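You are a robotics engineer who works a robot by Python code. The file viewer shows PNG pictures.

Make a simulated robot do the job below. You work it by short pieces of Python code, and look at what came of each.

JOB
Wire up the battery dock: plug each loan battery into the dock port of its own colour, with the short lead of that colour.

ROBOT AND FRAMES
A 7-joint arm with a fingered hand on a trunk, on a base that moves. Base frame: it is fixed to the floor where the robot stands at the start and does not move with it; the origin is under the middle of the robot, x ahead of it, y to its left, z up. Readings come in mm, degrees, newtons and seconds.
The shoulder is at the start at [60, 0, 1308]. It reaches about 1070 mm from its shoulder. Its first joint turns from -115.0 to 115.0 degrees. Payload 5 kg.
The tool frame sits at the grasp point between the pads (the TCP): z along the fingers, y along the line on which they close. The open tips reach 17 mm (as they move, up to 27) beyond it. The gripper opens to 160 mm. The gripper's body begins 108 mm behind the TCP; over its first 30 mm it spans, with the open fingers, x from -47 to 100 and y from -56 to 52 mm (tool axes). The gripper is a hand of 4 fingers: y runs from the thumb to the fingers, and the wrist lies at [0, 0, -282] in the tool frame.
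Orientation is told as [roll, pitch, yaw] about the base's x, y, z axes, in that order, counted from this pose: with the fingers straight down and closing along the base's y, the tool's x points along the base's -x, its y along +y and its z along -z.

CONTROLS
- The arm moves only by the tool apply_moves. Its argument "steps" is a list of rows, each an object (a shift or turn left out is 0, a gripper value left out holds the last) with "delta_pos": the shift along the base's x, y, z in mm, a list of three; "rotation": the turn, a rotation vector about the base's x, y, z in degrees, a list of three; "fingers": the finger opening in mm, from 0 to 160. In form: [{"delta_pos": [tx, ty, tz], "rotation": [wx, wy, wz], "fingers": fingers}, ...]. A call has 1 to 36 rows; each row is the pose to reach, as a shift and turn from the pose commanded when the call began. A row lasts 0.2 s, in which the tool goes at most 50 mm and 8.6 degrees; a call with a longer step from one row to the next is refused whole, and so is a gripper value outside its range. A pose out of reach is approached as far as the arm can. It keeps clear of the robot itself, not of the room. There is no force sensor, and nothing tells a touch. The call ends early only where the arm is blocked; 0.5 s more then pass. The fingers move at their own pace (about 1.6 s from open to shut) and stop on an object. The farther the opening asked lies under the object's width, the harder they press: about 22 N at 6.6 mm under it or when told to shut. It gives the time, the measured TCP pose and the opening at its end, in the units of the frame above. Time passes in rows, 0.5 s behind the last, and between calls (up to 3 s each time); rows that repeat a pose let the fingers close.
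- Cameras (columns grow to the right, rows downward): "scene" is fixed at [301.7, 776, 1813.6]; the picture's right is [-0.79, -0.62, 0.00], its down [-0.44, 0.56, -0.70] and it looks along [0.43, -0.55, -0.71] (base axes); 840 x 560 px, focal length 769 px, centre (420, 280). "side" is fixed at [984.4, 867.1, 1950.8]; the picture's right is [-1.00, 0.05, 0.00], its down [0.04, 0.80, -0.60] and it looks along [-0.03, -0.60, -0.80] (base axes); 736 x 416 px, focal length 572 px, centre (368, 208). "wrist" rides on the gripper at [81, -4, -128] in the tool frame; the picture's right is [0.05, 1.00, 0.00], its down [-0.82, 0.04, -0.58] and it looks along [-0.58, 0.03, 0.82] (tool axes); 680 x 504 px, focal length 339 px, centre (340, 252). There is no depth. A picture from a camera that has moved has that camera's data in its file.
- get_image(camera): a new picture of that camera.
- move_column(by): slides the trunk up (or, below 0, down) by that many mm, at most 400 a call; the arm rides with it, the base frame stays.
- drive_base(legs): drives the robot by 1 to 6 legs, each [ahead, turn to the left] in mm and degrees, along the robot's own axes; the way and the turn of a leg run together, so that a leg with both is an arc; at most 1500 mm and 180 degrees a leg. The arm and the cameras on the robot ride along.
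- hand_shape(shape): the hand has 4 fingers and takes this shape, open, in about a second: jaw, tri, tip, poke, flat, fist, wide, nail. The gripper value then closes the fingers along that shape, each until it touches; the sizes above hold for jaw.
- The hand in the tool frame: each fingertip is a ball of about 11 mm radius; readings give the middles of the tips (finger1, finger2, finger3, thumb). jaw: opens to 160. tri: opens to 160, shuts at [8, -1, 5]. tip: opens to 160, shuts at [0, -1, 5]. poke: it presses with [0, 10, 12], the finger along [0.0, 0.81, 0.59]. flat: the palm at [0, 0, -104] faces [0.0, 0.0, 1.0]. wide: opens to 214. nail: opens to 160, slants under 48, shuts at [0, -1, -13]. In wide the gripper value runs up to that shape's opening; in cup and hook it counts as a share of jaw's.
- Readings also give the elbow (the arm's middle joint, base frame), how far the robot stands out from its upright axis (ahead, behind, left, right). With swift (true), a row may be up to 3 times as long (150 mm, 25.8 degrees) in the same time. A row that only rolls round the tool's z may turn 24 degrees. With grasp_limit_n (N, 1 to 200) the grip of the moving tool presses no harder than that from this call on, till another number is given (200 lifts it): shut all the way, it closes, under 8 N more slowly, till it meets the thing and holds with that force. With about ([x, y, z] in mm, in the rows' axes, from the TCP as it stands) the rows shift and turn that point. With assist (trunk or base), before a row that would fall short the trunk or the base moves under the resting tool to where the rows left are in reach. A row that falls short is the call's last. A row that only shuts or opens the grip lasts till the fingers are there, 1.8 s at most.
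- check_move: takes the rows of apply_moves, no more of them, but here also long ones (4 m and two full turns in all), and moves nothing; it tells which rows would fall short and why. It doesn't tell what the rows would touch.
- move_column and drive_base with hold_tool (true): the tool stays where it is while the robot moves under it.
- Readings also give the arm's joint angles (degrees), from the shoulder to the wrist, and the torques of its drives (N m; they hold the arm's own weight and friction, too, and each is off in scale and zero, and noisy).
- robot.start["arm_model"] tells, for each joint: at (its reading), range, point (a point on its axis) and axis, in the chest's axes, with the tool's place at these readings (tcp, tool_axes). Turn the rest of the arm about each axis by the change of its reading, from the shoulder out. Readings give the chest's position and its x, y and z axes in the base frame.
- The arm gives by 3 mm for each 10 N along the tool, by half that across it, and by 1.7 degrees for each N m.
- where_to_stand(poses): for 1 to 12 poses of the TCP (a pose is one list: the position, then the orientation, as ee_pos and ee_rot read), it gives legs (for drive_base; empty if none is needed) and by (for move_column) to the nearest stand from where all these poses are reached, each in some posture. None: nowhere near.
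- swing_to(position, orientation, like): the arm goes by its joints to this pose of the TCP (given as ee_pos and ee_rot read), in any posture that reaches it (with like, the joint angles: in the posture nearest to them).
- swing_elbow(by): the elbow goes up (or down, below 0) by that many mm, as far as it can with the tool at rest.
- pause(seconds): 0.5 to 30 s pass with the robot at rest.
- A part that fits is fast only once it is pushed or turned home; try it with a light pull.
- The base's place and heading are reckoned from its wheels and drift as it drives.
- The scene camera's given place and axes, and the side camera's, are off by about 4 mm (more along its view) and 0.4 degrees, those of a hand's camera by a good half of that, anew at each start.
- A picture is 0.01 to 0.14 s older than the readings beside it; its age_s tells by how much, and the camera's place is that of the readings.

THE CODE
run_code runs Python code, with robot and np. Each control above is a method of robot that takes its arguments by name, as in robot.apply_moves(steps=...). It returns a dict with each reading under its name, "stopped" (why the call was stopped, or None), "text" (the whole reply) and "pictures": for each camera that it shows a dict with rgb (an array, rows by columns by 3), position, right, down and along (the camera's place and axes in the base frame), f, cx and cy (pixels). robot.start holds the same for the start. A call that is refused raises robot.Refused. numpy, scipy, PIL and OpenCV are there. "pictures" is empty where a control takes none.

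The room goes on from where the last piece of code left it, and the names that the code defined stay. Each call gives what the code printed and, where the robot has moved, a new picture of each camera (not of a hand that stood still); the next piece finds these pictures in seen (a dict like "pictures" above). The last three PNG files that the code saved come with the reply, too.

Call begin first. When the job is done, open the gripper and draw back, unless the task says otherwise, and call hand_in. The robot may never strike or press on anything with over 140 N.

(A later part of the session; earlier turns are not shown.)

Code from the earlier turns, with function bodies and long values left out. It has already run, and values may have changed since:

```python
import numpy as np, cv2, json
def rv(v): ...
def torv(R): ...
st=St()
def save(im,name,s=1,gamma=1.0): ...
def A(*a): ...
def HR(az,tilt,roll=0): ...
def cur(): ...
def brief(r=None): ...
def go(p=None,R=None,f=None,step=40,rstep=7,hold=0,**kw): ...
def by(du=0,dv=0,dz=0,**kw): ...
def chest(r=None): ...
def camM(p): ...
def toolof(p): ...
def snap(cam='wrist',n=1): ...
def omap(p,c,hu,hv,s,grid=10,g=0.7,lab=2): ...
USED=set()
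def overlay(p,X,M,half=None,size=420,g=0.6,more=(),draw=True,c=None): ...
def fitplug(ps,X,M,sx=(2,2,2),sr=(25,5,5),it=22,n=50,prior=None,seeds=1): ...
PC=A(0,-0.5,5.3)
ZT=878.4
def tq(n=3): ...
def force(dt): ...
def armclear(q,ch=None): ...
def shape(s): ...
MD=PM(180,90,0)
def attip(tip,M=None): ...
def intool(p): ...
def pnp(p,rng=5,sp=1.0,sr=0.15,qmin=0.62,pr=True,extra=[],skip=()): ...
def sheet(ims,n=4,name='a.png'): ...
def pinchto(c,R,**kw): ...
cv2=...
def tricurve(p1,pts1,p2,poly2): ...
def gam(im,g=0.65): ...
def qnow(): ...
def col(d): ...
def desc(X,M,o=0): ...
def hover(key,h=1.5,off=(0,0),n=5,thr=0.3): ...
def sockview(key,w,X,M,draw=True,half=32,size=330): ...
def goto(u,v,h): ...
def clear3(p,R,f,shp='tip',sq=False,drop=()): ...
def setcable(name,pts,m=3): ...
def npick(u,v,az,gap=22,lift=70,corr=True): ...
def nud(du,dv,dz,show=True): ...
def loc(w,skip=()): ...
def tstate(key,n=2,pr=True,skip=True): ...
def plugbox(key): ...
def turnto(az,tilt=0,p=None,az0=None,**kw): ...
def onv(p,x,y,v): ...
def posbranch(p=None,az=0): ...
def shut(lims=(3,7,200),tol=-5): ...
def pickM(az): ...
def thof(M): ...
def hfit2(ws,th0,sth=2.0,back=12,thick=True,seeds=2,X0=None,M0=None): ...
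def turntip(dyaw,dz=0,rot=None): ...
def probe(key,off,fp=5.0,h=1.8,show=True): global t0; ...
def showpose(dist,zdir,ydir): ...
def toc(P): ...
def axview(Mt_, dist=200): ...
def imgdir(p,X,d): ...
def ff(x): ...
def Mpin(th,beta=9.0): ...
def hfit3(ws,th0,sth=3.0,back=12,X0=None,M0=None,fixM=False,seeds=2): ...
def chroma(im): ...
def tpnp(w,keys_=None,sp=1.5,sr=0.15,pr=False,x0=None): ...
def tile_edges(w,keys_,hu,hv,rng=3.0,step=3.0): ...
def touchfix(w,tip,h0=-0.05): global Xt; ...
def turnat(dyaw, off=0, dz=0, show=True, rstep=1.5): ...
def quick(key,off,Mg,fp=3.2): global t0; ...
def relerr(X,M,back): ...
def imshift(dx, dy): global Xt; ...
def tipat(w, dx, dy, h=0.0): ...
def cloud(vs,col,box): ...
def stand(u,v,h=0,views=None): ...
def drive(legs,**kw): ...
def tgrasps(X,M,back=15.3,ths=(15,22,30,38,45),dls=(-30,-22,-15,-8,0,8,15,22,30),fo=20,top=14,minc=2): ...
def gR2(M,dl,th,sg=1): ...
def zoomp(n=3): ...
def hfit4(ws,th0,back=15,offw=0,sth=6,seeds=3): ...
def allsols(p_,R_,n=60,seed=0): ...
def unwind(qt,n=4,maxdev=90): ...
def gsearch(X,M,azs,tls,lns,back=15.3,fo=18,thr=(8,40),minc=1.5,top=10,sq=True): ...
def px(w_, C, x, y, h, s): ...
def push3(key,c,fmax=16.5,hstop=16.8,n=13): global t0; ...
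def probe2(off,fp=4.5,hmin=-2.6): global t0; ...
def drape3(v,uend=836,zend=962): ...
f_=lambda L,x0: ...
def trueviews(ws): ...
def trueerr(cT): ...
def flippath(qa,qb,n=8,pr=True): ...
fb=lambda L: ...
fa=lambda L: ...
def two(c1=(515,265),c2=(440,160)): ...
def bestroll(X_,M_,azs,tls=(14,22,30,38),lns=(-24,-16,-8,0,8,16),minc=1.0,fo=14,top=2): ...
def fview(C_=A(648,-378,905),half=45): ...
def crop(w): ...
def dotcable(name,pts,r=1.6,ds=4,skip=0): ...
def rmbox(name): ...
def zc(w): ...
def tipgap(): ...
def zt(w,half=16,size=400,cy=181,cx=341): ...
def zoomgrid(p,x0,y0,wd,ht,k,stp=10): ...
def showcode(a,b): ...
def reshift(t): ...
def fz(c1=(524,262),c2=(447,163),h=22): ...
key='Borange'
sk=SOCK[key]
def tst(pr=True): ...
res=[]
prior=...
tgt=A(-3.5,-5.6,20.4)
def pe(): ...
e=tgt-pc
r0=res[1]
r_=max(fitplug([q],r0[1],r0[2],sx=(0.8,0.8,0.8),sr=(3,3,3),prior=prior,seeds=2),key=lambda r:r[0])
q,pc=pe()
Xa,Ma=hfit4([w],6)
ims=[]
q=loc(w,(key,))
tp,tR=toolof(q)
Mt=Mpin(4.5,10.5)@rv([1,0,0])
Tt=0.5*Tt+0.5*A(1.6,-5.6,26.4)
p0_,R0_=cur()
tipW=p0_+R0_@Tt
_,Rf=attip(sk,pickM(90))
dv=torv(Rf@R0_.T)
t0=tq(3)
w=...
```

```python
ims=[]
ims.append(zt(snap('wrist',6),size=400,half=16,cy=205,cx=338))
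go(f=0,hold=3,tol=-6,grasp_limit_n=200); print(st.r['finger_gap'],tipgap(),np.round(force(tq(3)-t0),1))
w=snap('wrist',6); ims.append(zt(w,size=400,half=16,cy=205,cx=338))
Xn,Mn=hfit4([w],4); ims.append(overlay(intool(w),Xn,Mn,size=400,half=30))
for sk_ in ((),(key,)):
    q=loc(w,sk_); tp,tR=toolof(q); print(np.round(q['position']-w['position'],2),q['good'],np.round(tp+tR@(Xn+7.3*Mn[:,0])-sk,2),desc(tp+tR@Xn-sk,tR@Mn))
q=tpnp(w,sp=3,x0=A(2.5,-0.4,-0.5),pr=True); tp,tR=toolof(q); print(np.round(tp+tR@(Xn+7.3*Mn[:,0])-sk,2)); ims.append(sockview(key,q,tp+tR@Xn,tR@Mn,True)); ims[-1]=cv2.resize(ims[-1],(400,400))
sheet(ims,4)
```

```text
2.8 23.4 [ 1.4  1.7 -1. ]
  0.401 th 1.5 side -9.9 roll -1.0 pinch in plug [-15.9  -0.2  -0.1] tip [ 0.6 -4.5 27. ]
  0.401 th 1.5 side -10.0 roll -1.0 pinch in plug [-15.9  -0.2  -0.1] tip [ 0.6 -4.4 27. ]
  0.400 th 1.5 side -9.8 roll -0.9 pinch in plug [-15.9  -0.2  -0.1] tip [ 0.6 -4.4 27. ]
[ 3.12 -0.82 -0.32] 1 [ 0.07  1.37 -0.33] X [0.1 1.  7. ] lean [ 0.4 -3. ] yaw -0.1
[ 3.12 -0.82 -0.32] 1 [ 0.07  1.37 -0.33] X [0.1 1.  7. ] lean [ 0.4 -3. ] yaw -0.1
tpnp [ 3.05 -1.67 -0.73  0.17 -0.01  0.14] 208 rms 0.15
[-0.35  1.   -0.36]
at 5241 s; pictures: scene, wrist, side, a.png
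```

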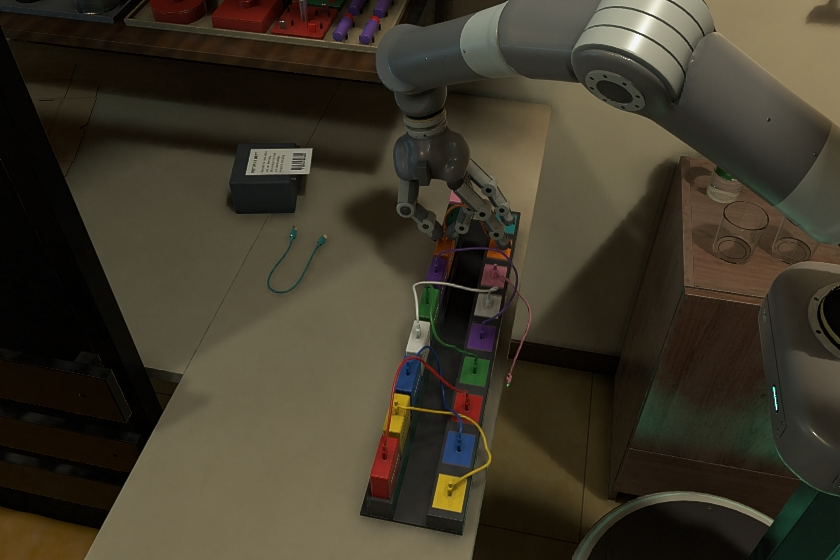

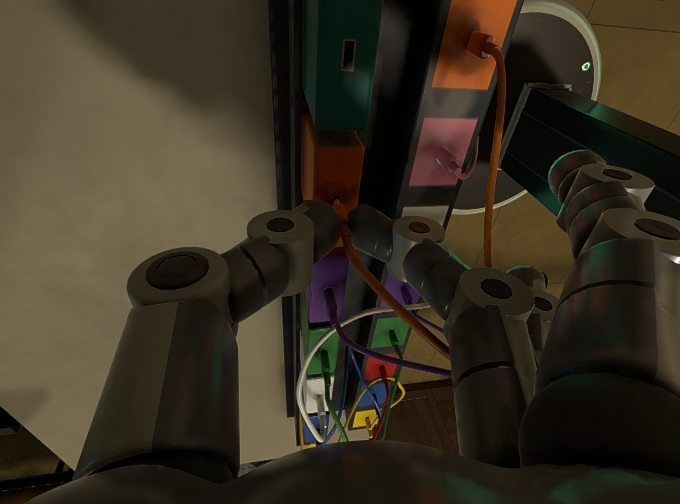

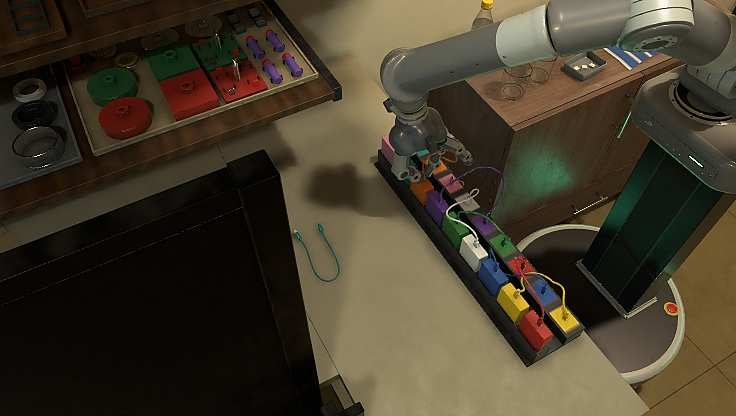

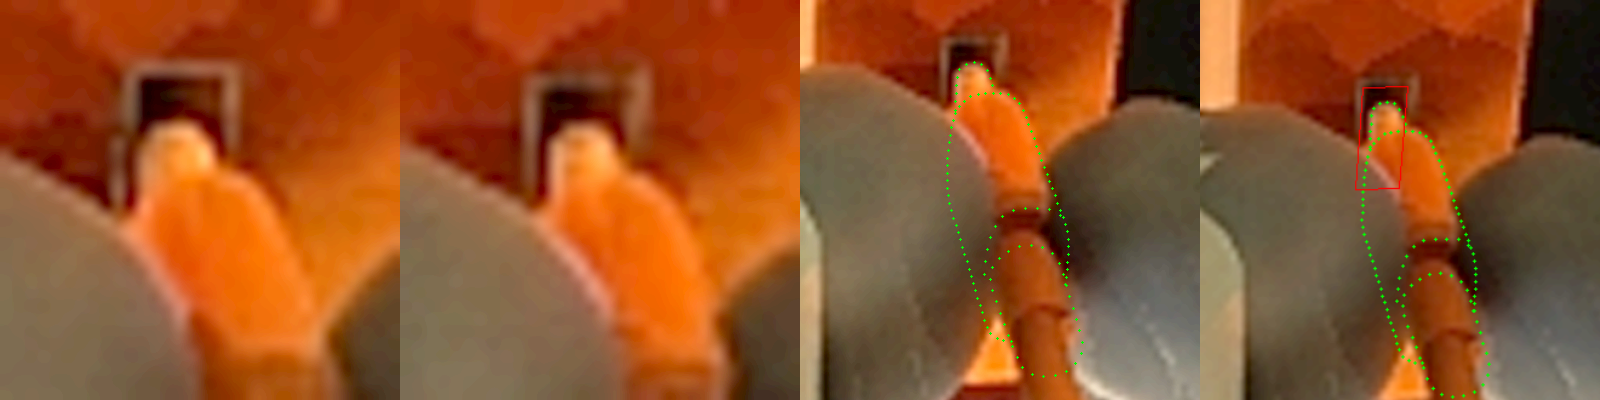

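```python
ims=[]; LOC=None
Xt,Mt=Xn.copy(),Mn.copy()
by(0,0,3,hold=1,tol=-10)
p0_,R0_=cur(); Tt=Xt+7.3*Mt[:,0]; tipW=p0_+R0_@Tt; R_=rv([-2,0,0])@R0_; print(desc(A(0,0,0),R_@Mt))
go(tipW-R_@Tt,R_,hold=2,tol=-10)
w,X_,M_,tip=hover(key,h=1.8,off=(0,-0.2),n=5); ims.append(sockview(key,w,X_,M_,True))
t0=tq(3)
for i in range(9):
    lat=np.clip((A(0,-0.2)-tip[:2])*0.4,-0.3,0.3)
    F,tip=nud(round(lat[0],2),round(lat[1],2),-0.9)
    if F[2]>2.2 or tip[2]<-2.5: break
sheet(ims,4)
```

```text
X [0. 0. 0.] lean [ 0.6 -1. ] yaw 0.2
  tip [-0.05  1.91  3.98]  lean [ 0.5 -1. ] yaw 0.5 pinch h 26.0 n 1
  tip [-0.28 -1.21  3.12]  lean [ 0.6 -1.1] yaw 0.5 pinch h 25.2 n 1
  tip [-0.38  0.14  1.79]  lean [ 0.4 -1.1] yaw 0.6 pinch h 23.8 n 1
  tip [ 0.41 -0.86  1.38]  lean [ 0.5 -1.1] yaw 0.5 pinch h 23.4 n 1
  tip [-0.79  0.05  1.42]  lean [ 0.5 -1. ] yaw 0.6 pinch h 23.5 n 1
cmd 0.3 -0.1 -0.9 F [0.4 0.1 0.7]  tip [ 0.63  0.53 -0.31]  lean [ 0.5 -1. ] yaw 0.5 pinch h 21.7 n 1
cmd -0.25 -0.29 -0.9 F [0.5 0.  1.7]  tip [ 0.81  0.51 -0.83]  lean [ 0.5 -1. ] yaw 0.5 pinch h 21.2 n 1
cmd -0.3 -0.28 -0.9 F [0.5 0.1 2.5]  tip [ 0.65  0.43 -0.62]  lean [ 0.5 -1.1] yaw 0.5 pinch h 21.4 n 1
at 5253 s; pictures: scene, wrist, side, a.png
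```

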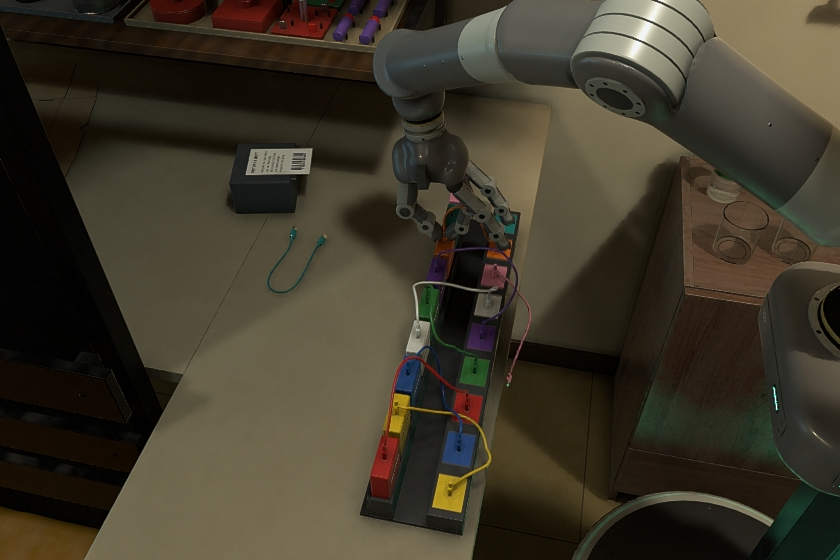

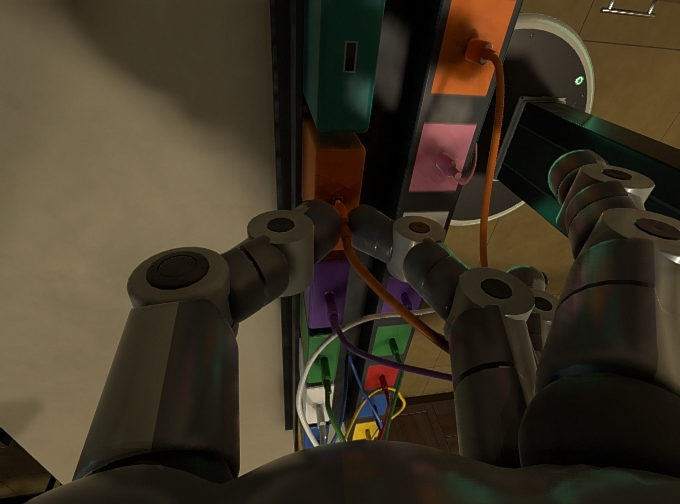

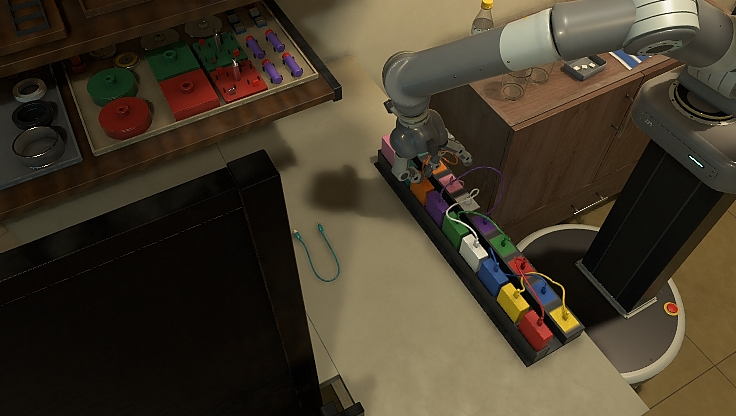

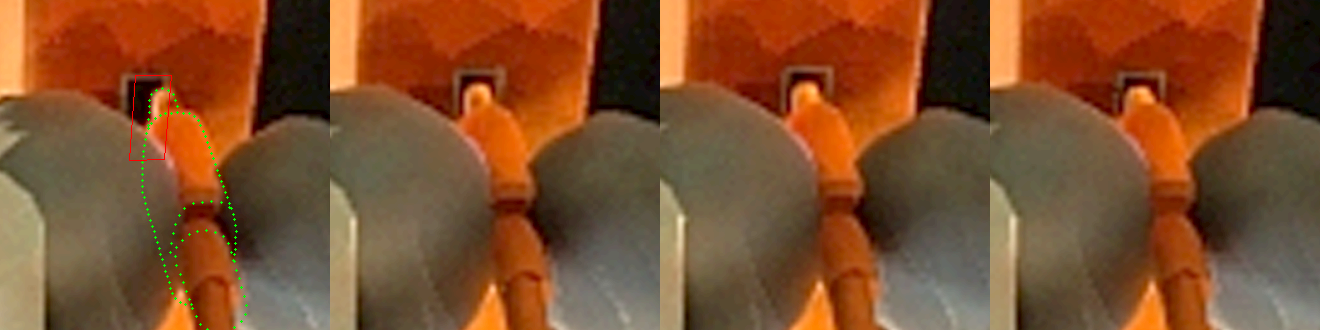

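```python
ims=[]
for i in range(10):
    by(float(np.clip(F[0]*0.10,-0.2,0.2)),float(np.clip(F[1]*0.08,-0.2,0.2)),-1.0,hold=2,tol=-12); F=force(tq(3)-t0); print(np.round(F,1),end=''); w,X_,M_,tip=tstate(key,n=3)
    ims.append(zt(w,size=330,half=20,cy=212,cx=338))
    if F[2]>14.5: break
sheet(ims,5)
```

```text
[ 0.9 -0.4  4. ]  tip [ 1.    0.23 -1.07]  lean [ 0.5 -1. ] yaw 0.5 pinch h 21.0 n 1
[ 1.2 -0.3  6.2]  tip [ 0.57 -0.23 -1.17]  lean [ 0.4 -1.1] yaw 0.5 pinch h 20.9 n 1
[ 1.  -0.2  6.8]  tip [ 0.79 -0.32 -2.69]  lean [ 0.3 -1. ] yaw 0.5 pinch h 19.4 n 1
[ 1.2 -0.2  7.4]  tip [ 1.29 -0.16 -2.44]  lean [ 0.3 -1. ] yaw 0.5 pinch h 19.6 n 1
[ 1.1 -0.3  7.4]  tip [ 1.29 -0.14 -2.43]  lean [ 0.3 -1. ] yaw 0.5 pinch h 19.6 n 1
[ 0.5 -0.   8.5]  tip [ 1.54 -0.47 -2.93]  lean [ 0.4 -1. ] yaw 0.5 pinch h 19.1 n 1
[ 0.1  0.1 10.2]  tip [ 1.42 -0.65 -4.41]  lean [ 0.4 -1. ] yaw 0.6 pinch h 17.6 n 1
[-0.1  0.2 11.4]  tip [ 1.53 -0.6  -4.73]  lean [ 0.4 -1. ] yaw 0.6 pinch h 17.3 n 1
[-0.3  0.9 12.8]  tip [ 1.91 -1.03 -4.23]  lean [ 0.4 -1. ] yaw 0.5 pinch h 17.8 n 1
[-0.1  0.3 11.1]  tip [ 1.62 -0.37 -7.11]  lean [ 0.4 -1.1] yaw 0.6 pinch h 14.9 n 1
at 5270 s; pictures: scene, wrist, side, a.png
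```

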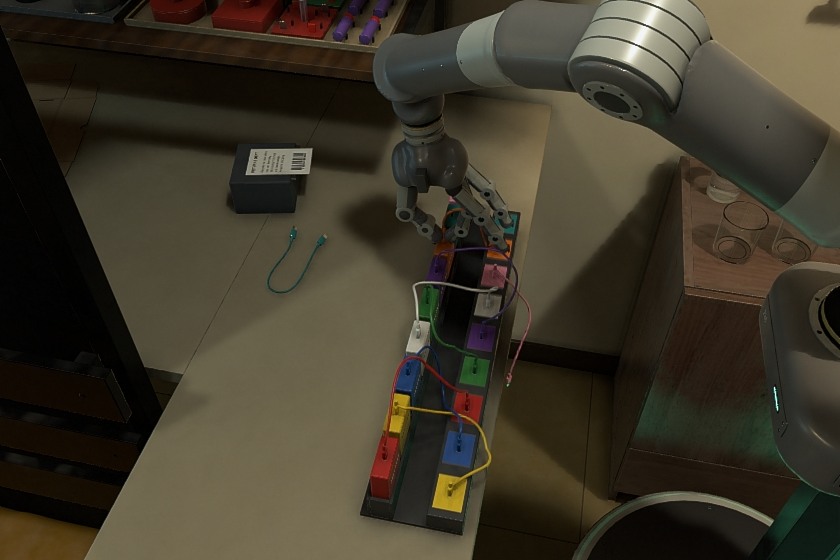

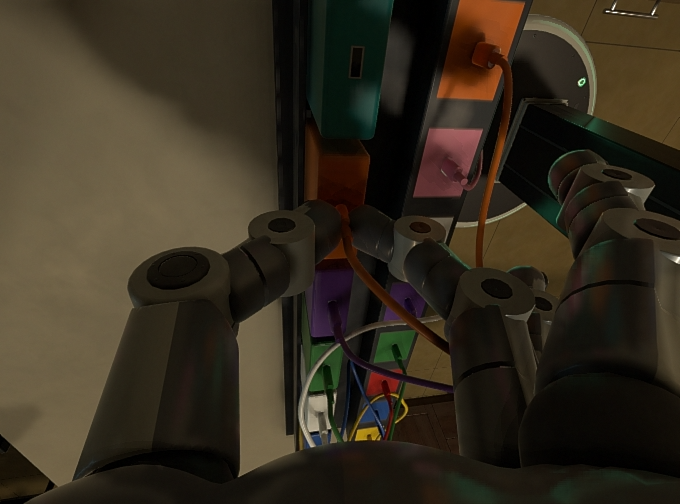

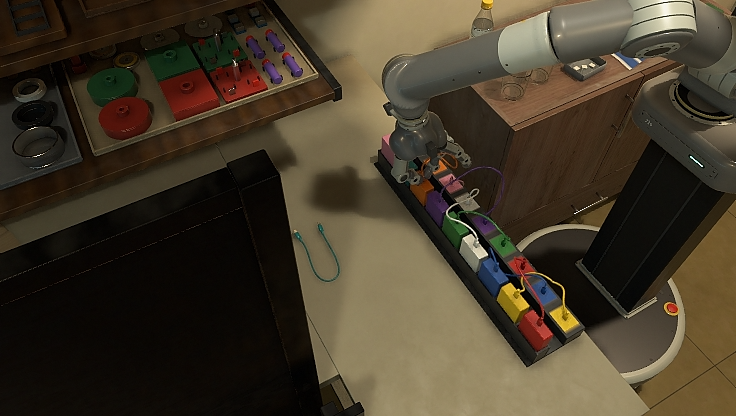

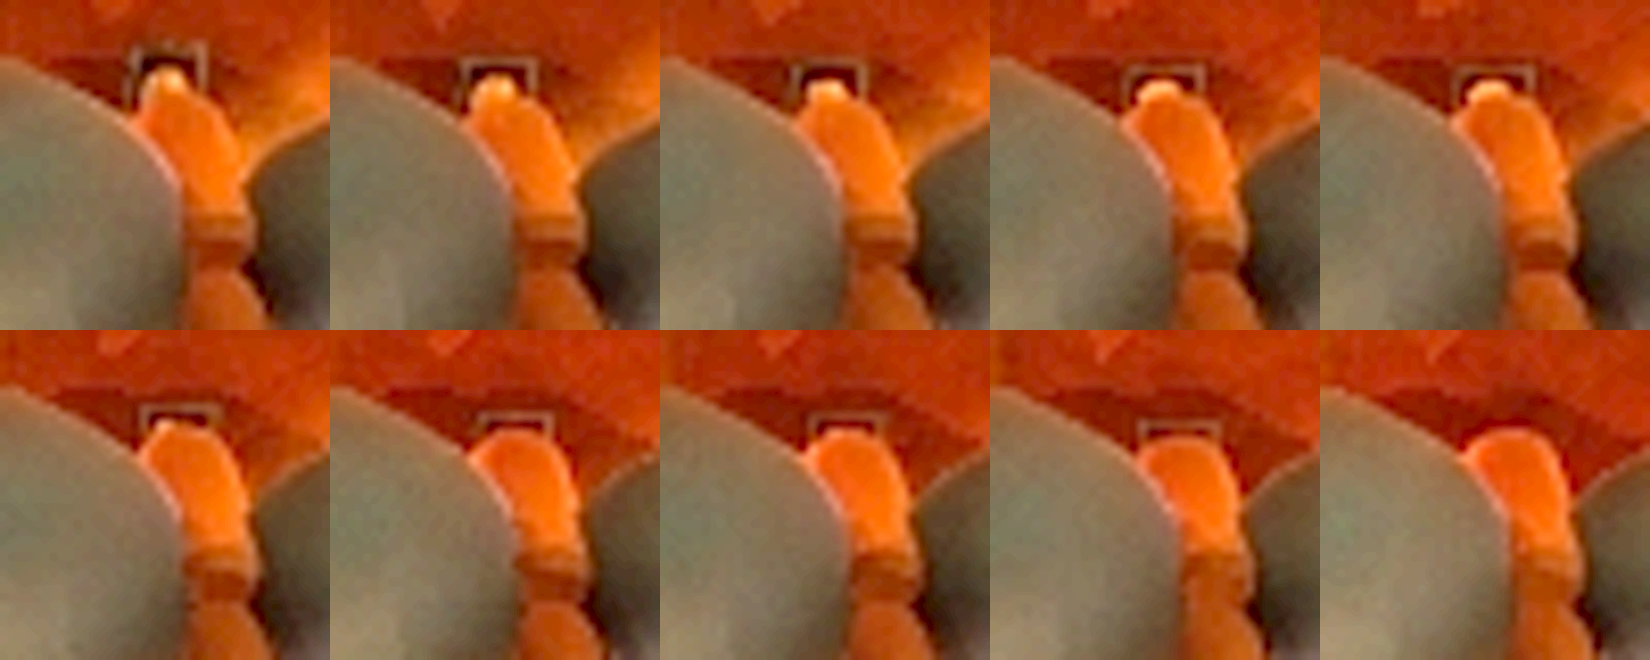

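```python
ims=[]
by(0,0,-1,hold=2,tol=-12); F=force(tq(3)-t0); print(np.round(F,1))
by(0,0,3.5,hold=1,tol=-12); print(np.round(force(tq(3)-t0),1)); go(f=14,hold=3,tol=-15); by(0,0,9,tol=-15,hold=1)
pinchto(sk+A(0,0,25)-A(2.6,-0.2,0), HR(91,22),hold=2,tol=-5); brief()
w=loc(snap('wrist',4),(key,)); ims.append(sockview(key,w,sk,MD,False,half=40)); ims.append(sockview(key,w,sk,MD,False,half=24))
w=push3(key,A(0,0,22.5),fmax=15); sheet(ims,3)
```

```text
[-0.2  0.8 11.6]
[0.1 0.5 5.4]
t 5277.1 at [ 768.4 -315.9 1007.6] err [-0.5 -0.2 -0.3] rerr [-0.2 -0.1  0.1] gap 13.5 q [  10   50  -32   86 -111  -85  -34] elb [ 544. -173. 1478.] 
pinch [-0.01 -0.01 22.03]
shut [-0.   0.  22.1] 0.0
 F [ 0.6 -0.5  2.5] pinch [ 0.   0.7 21.9] 0.0
 F [0.5 0.3 7.1] pinch [ 0.4  0.5 21.6] 0.0
 F [0.9 0.5 7.6] pinch [-0.1  0.6 20.8] 0.0
 F [ 0.3  0.9 10.8] pinch [ 0.4 -0.  21.3] 0.0
 F [-0.   1.3 12. ] pinch [ 0.7 -0.  21.2] 0.0
 F [ 0.5  1.7 13.5] pinch [ 0.4 -0.  20.9] 0.0
 F [ 0.8  2.3 16.6] pinch [ 0.3  0.5 20. ] 0.0
unloaded F [0.7 0.7 1. ]
stand 0.65 X [-0.1 -0.2  1.4] lean [-0.  -5.2] yaw 6.5
at 5301 s; pictures: scene, wrist, side, a.png
```

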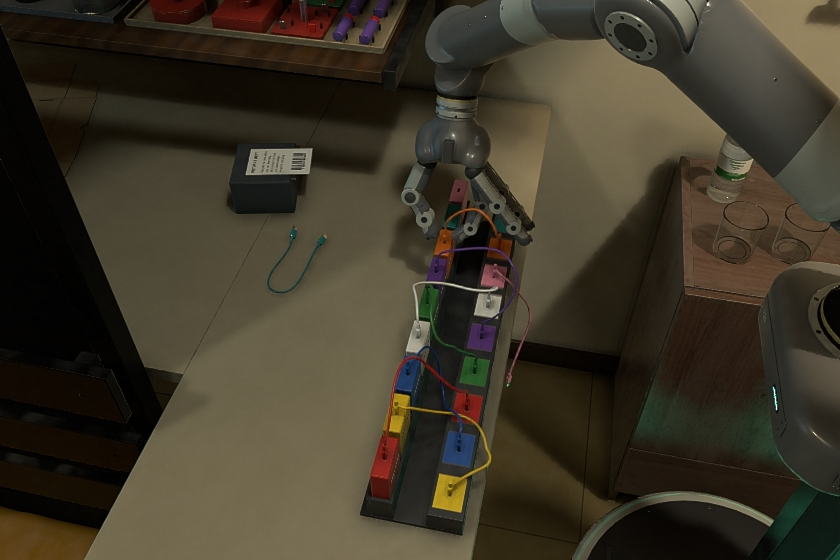

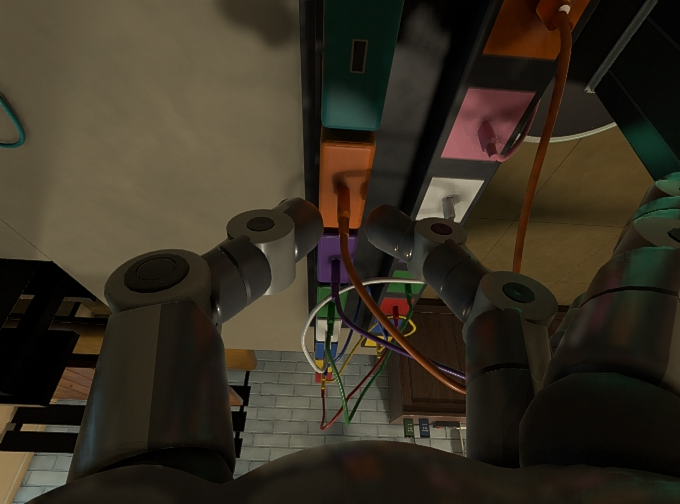

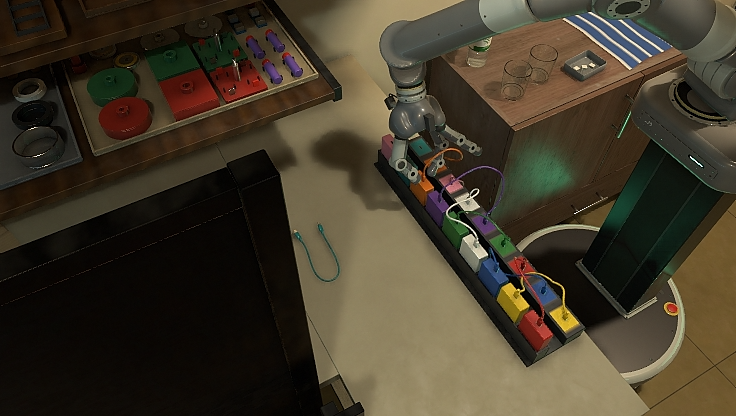

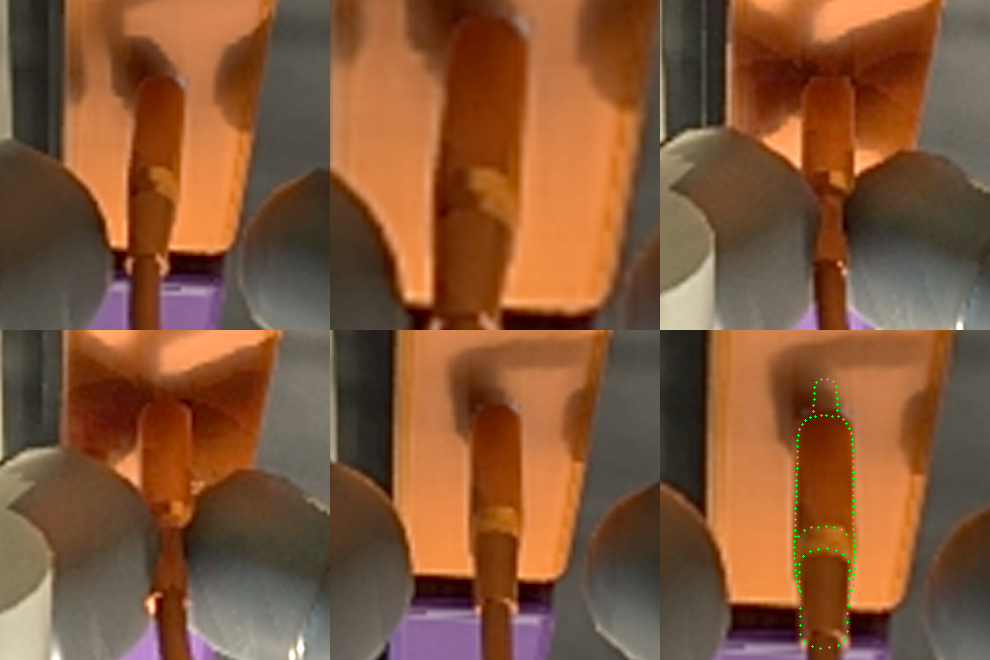

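```python
USED.add(key); plugbox(key); LOC=None
ims=[]
by(0,-8,30,step=10,tol=-5,hold=1); ims.append(gam(snap('wrist',1)['rgb'])[::2,::2])
by(-5,-15,40,step=12,tol=-5,hold=1); ims.append(gam(snap('wrist',1)['rgb'])[::2,::2])
by(-20,-10,45,step=15,tol=-5,hold=1); ims.append(gam(snap('wrist',1)['rgb'])[::2,::2]); brief()
save(np.hstack(ims),'a.png')
```

```text
t 5305.2 at [ 744.2 -348.7 1118.9] err [-0.9  0.3 -0.6] rerr [-0.3 -0.1  0.2] gap 18.2 q [  12   41  -34   83 -113  -97  -26] elb [ 497. -176. 1527.]
at 5305 s; pictures: scene, wrist, side, a.png
```

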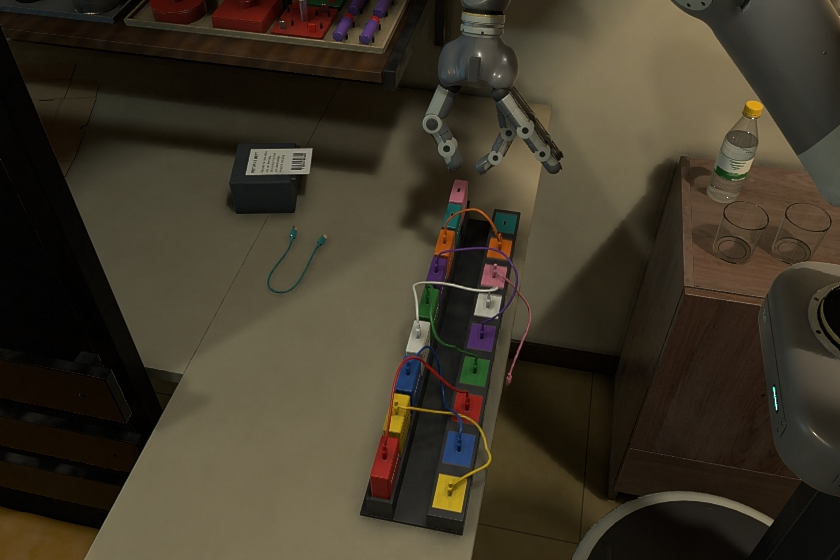

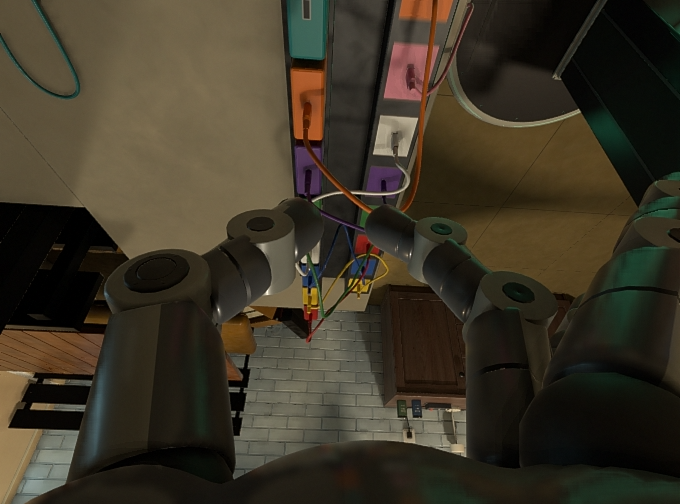

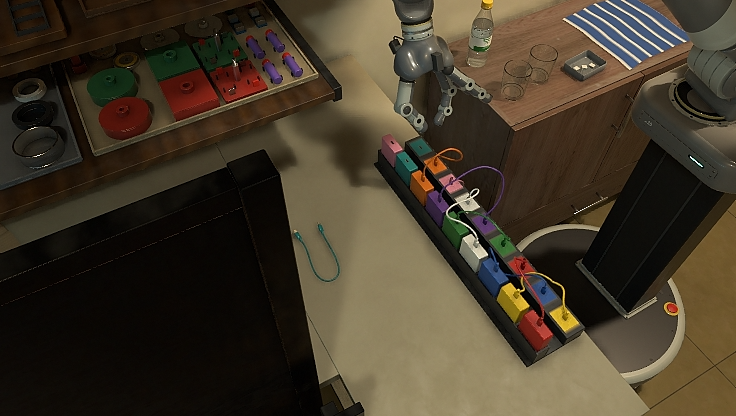

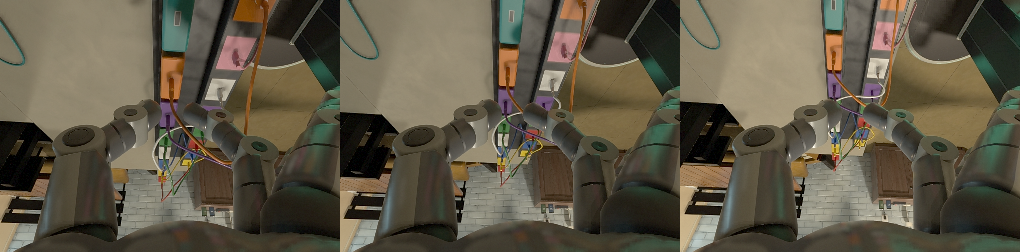

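```python
w=loc(snap('wrist',3),()); s=snap('scene',3)
P=tricurve(w,[(307,135),(316,162),(340,187),(368,208),(400,211),(417,190),(423,120),(430,50),(434,5)],s,[(445,232),(447,221),(455,213),(467,209),(479,211),(489,218),(496,229),(500,240)])
go(A(690,-320,1160),HR(45,25)); go(A(620,-260,1150),HR(0,25)); go(A(600,-240,1180),HR(0,0)); brief()
col(105); posbranch(A(640,-200,1160)); go(A(640,-280,1180),HR(0,0)); brief(); print(chest()[0])
```

```text
(307, 135) [ 768.1 -321.  1018.9] 0.06
(316, 162) [ 761.  -312.6 1035.3] 0.04
(340, 187) [ 744.3 -308.7 1053. ] 0.05
(368, 208) [ 725.1 -301.3 1063. ] 0.02
(400, 211) [ 701.8 -294.  1057.7] 0.03
(417, 190) [ 686.1 -289.2 1032.2] 0.01
(423, 120) [ 686.6 -322.6  995.8] 0.01
(430, 50) [ 686.7 -354.   961.5] 0.34
(434, 5) [ 687.8 -374.   943. ] 0.69
t 5310.2 at [ 599.4 -239.3 1180.3] err [-0.6  0.7  0.3] rerr [ 0.1 -0.3 -0. ] gap 18.2 q [  -7    0  -28  122 -162  -67   87] elb [ 269. -112. 1640.] 
t 5312.8 at [ 598.5 -238.8 1179.3] err [-1.5  1.2 -0.7] rerr [ 0.2 -0.2 -0. ] gap 18.2 q [  -5   11  -28  129 -160  -48   74] elb [ 340. -107. 1729.] 
posbranch tilt 25 dev 35 [   8.    6.  -11.  145. -119.  -12.   18.] [  65.    8.   47.  145.   18.    7. -130.]
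path: hand (85.9, 'thnail', 'archP7', np.float64(1.0)) arm (314.4, 18, 'shelf') dev 13
t 5314.8 at [ 639.3 -199.5 1160.6] err [-0.7  0.5  0.6] rerr [-0.   0.1  0.2] gap 18.2 q [   6    6  -14  145 -119  -13   19] elb [ 308. -116. 1737.] 
path: hand (83.5, 'f2nail', 'archP7', np.float64(0.85)) arm (332.5, 18, 'archP7') dev 36
t 5319.3 at [ 639.2 -199.9 1160.2] err [-0.8  0.1  0.2] rerr [-0.3  0.2 -0. ] gap 18.2 q [  63    8   45  145   18    7 -130] elb [ 293. -158. 1737.] 
t 5320.6 at [ 640.1 -280.2 1181.4] err [ 0.1 -0.2  1.4] rerr [ 0.2 -0.2 -0.2] gap 18.1 q [  44   17   23  120  -23   52 -119] elb [ 349. -191. 1717.] 
[ 172.27  -99.49 1357.18]
at 5321 s; pictures: scene, wrist, side
```

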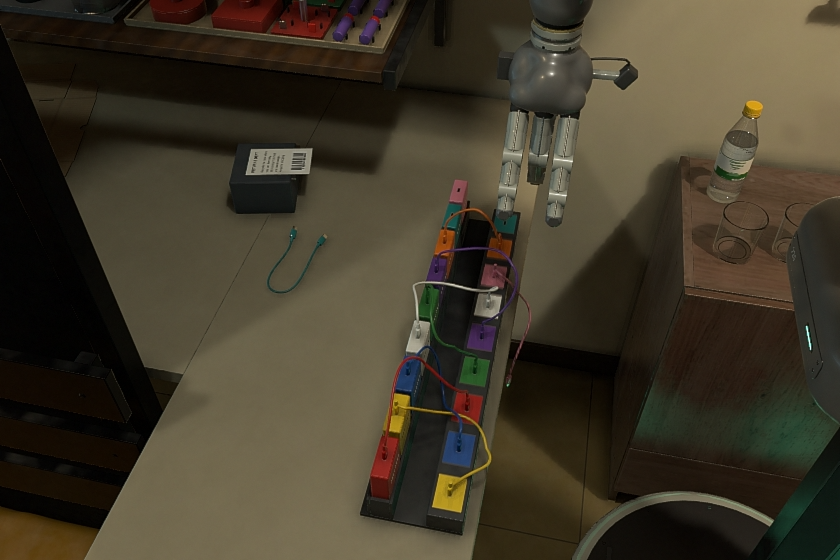

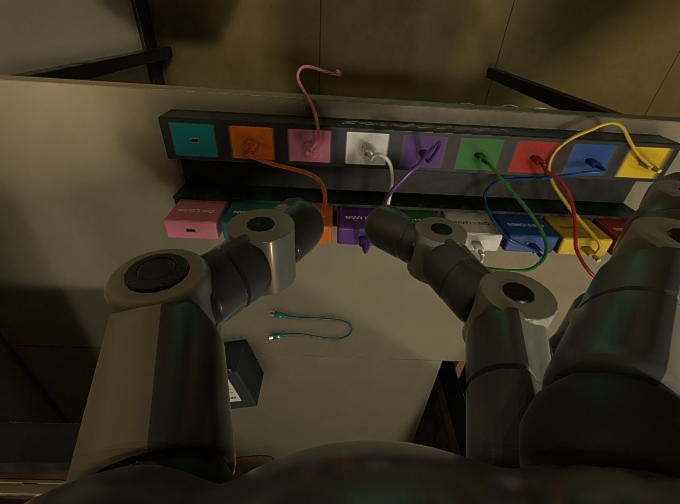

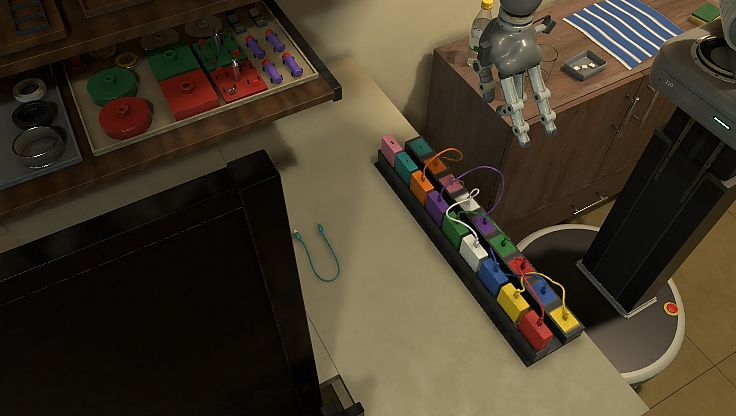

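```python
setcable('archO',np.vstack([[[772,-313.9,996]],P,[[688,-380,935]]]))
goto(250,-110,0)
ws=[]
for p_ in (A(770,-330,1180),A(750,-450,1130)):
    go(p_,HR(0,0),hold=3); w=snap('wrist',3); q=pnp(pnp(w,rng=12,sp=8,sr=.5,pr=False),rng=3,sp=1,sr=.2); print(np.round(q['position']-w['position'],1),torv(camM(q)@camM(w).T).round(2))
    q2=tpnp(w,sp=4,sr=0.4,x0=q['position']-w['position'],pr=True)
brief()
```

```text
legs [[ 0. -8.]
 [78.  0.]
 [ 0.  8.]]
base [ 254. -108.] -0.2 
(array([ 252.56, -110.36]), np.float64(-0.033406274012350426))
pnp [-0.02  0.04  0.11 -0.   -0.   -0.02] n 2 good 2 med 0.01
[-0.1  1.5  4.6] [ 0.06 -0.02 -0.32]
tpnp [-0.02  1.26  0.37 -0.16 -0.05  0.1 ] 157 rms 0.15
pnp [-0.23 -0.04  0.03  0.01 -0.04 -0.01] n 3 good 3 med 0.08
[-4.4 -0.4  1.9] [ 0.13 -0.67 -0.16]
tpnp [-1.51  2.4   1.48 -0.41 -0.21  0.11] 177 rms 0.13
t 5326.5 at [ 750.  -449.6 1130.7] err [-0.   0.4  0.7] rerr [ 0.1 -0.2 -0.2] gap 18.1 q [  51   34   18  101  -28   54 -132] elb [ 477. -298. 1653.]
at 5327 s; pictures: scene, wrist, side
```

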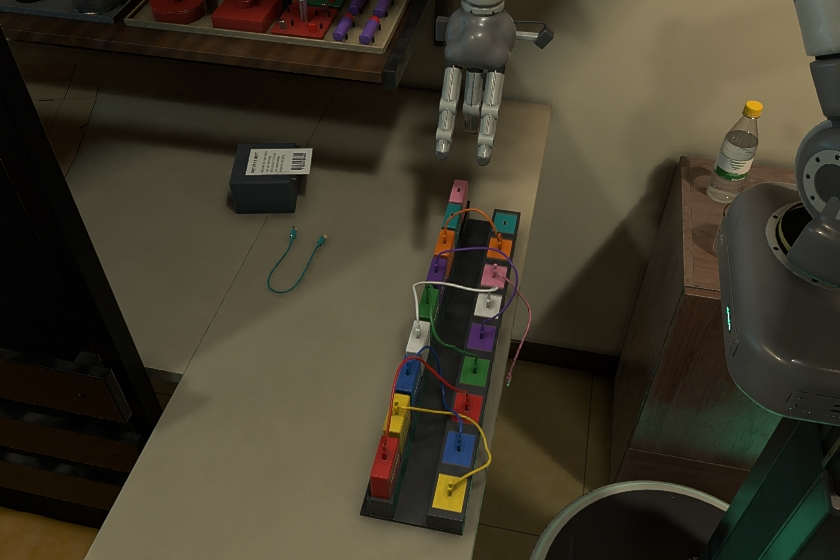

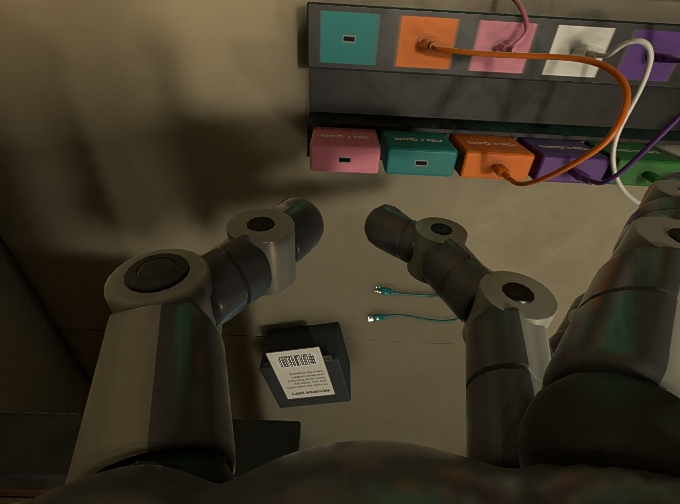

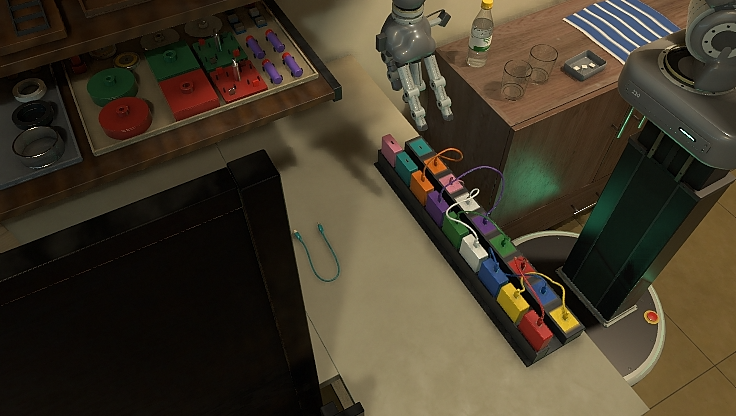

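```python
reshift(A(-0.6,1.2,0))
go(A(800,-380,1130),HR(0,0)); go(A(900,-330,1120),HR(-20,0)); shape('nail')
print(clear3(A(990,-345,990),HR(-72,0),22),clear3(A(990,-355,ZT+25),HR(-72,0),22))
turnto(-72,0,p=A(980,-335,990),f=22); go(hold=2); brief(); print(armclear(qnow()))
w=snap('wrist',3); save(omap(w,A(1005,-350,ZT+2),60,60,7),'b.png')
```

```text
(51.5, 'body', 'shelf') (3.0, 'f2nail', 'table')
every row is in reach
t 5333.3 at [ 980.6 -335.   989.9] err [ 0.6 -0.  -0.1] rerr [ 0.  -0.1  0.1] gap 21.3 q [ 19  66   1  62 -18  62 -53] elb [ 660. -227. 1477.] 
(78.6, 18, 'shelf')
at 5333 s; pictures: scene, wrist, side, b.png
```

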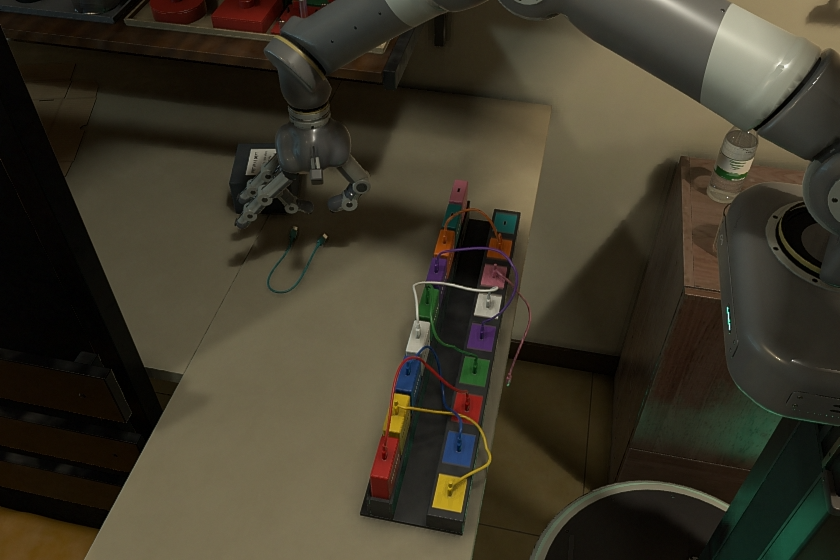

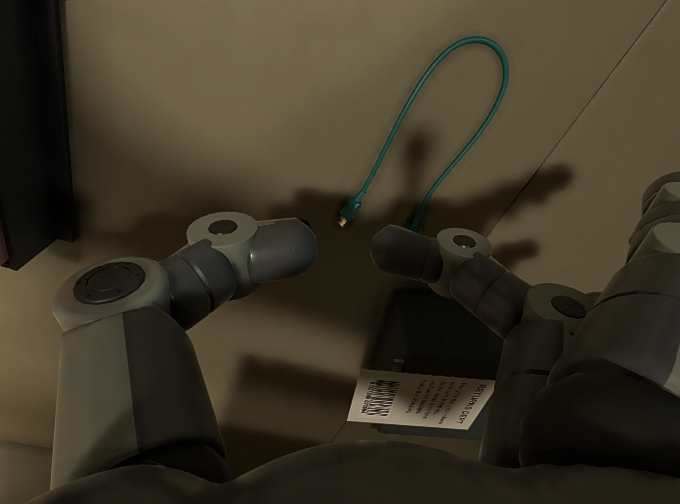

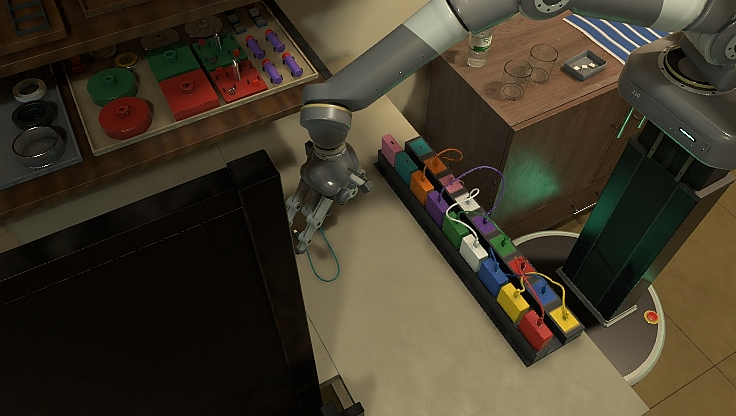

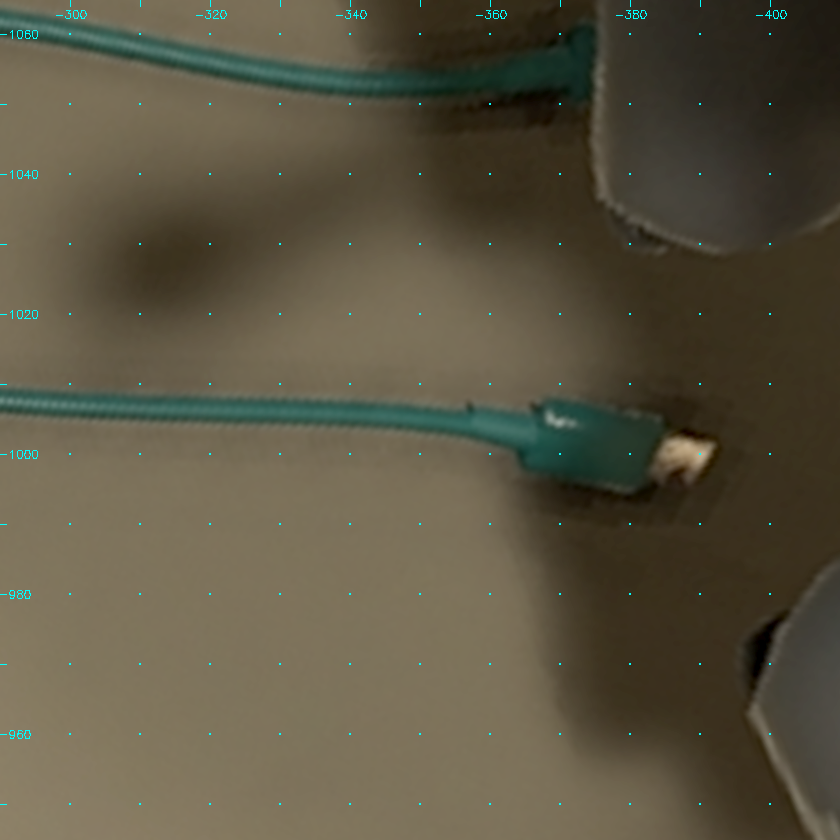

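```python
ims=[]
print(clear3(A(1005.7,-338,ZT+25),HR(-82,0),22))
npick(1005.7,-338,-82,corr=False); sheet(ims,2); brief()
go(A(1005,-320,1060),HR(-78,0),step=25); go(A(975,-300,1200),HR(-60,0),step=30); go(A(900,-290,1310),HR(-30,0),step=30); go(A(780,-330,1340),HR(0,0),step=30); go(A(620,-420,1340),HR(0,0),step=30,hold=2); brief()
```

```text
(3.0, 'f2nail', 'table')
down z -1.3 F [0.  0.2 4.3]
gap 0.0
gap 0.0
t 5348.0 at [1007.2 -339.3  948.4] err [ 0.3 -1.5  0.2] rerr [-0.1 -0.1  0.1] gap 0.0 q [ 18  75  -1  49 -17  65 -45] elb [ 679. -227. 1420.] 
t 5357.6 at [ 619.6 -420.7 1340.1] err [-0.4 -0.7  0.1] rerr [-0.2  0.1 -0. ] gap 0.0 q [  48    3    2  110  -22   78 -157] elb [ 355. -154. 1744.]
at 5358 s; pictures: scene, wrist, side, a.png
```

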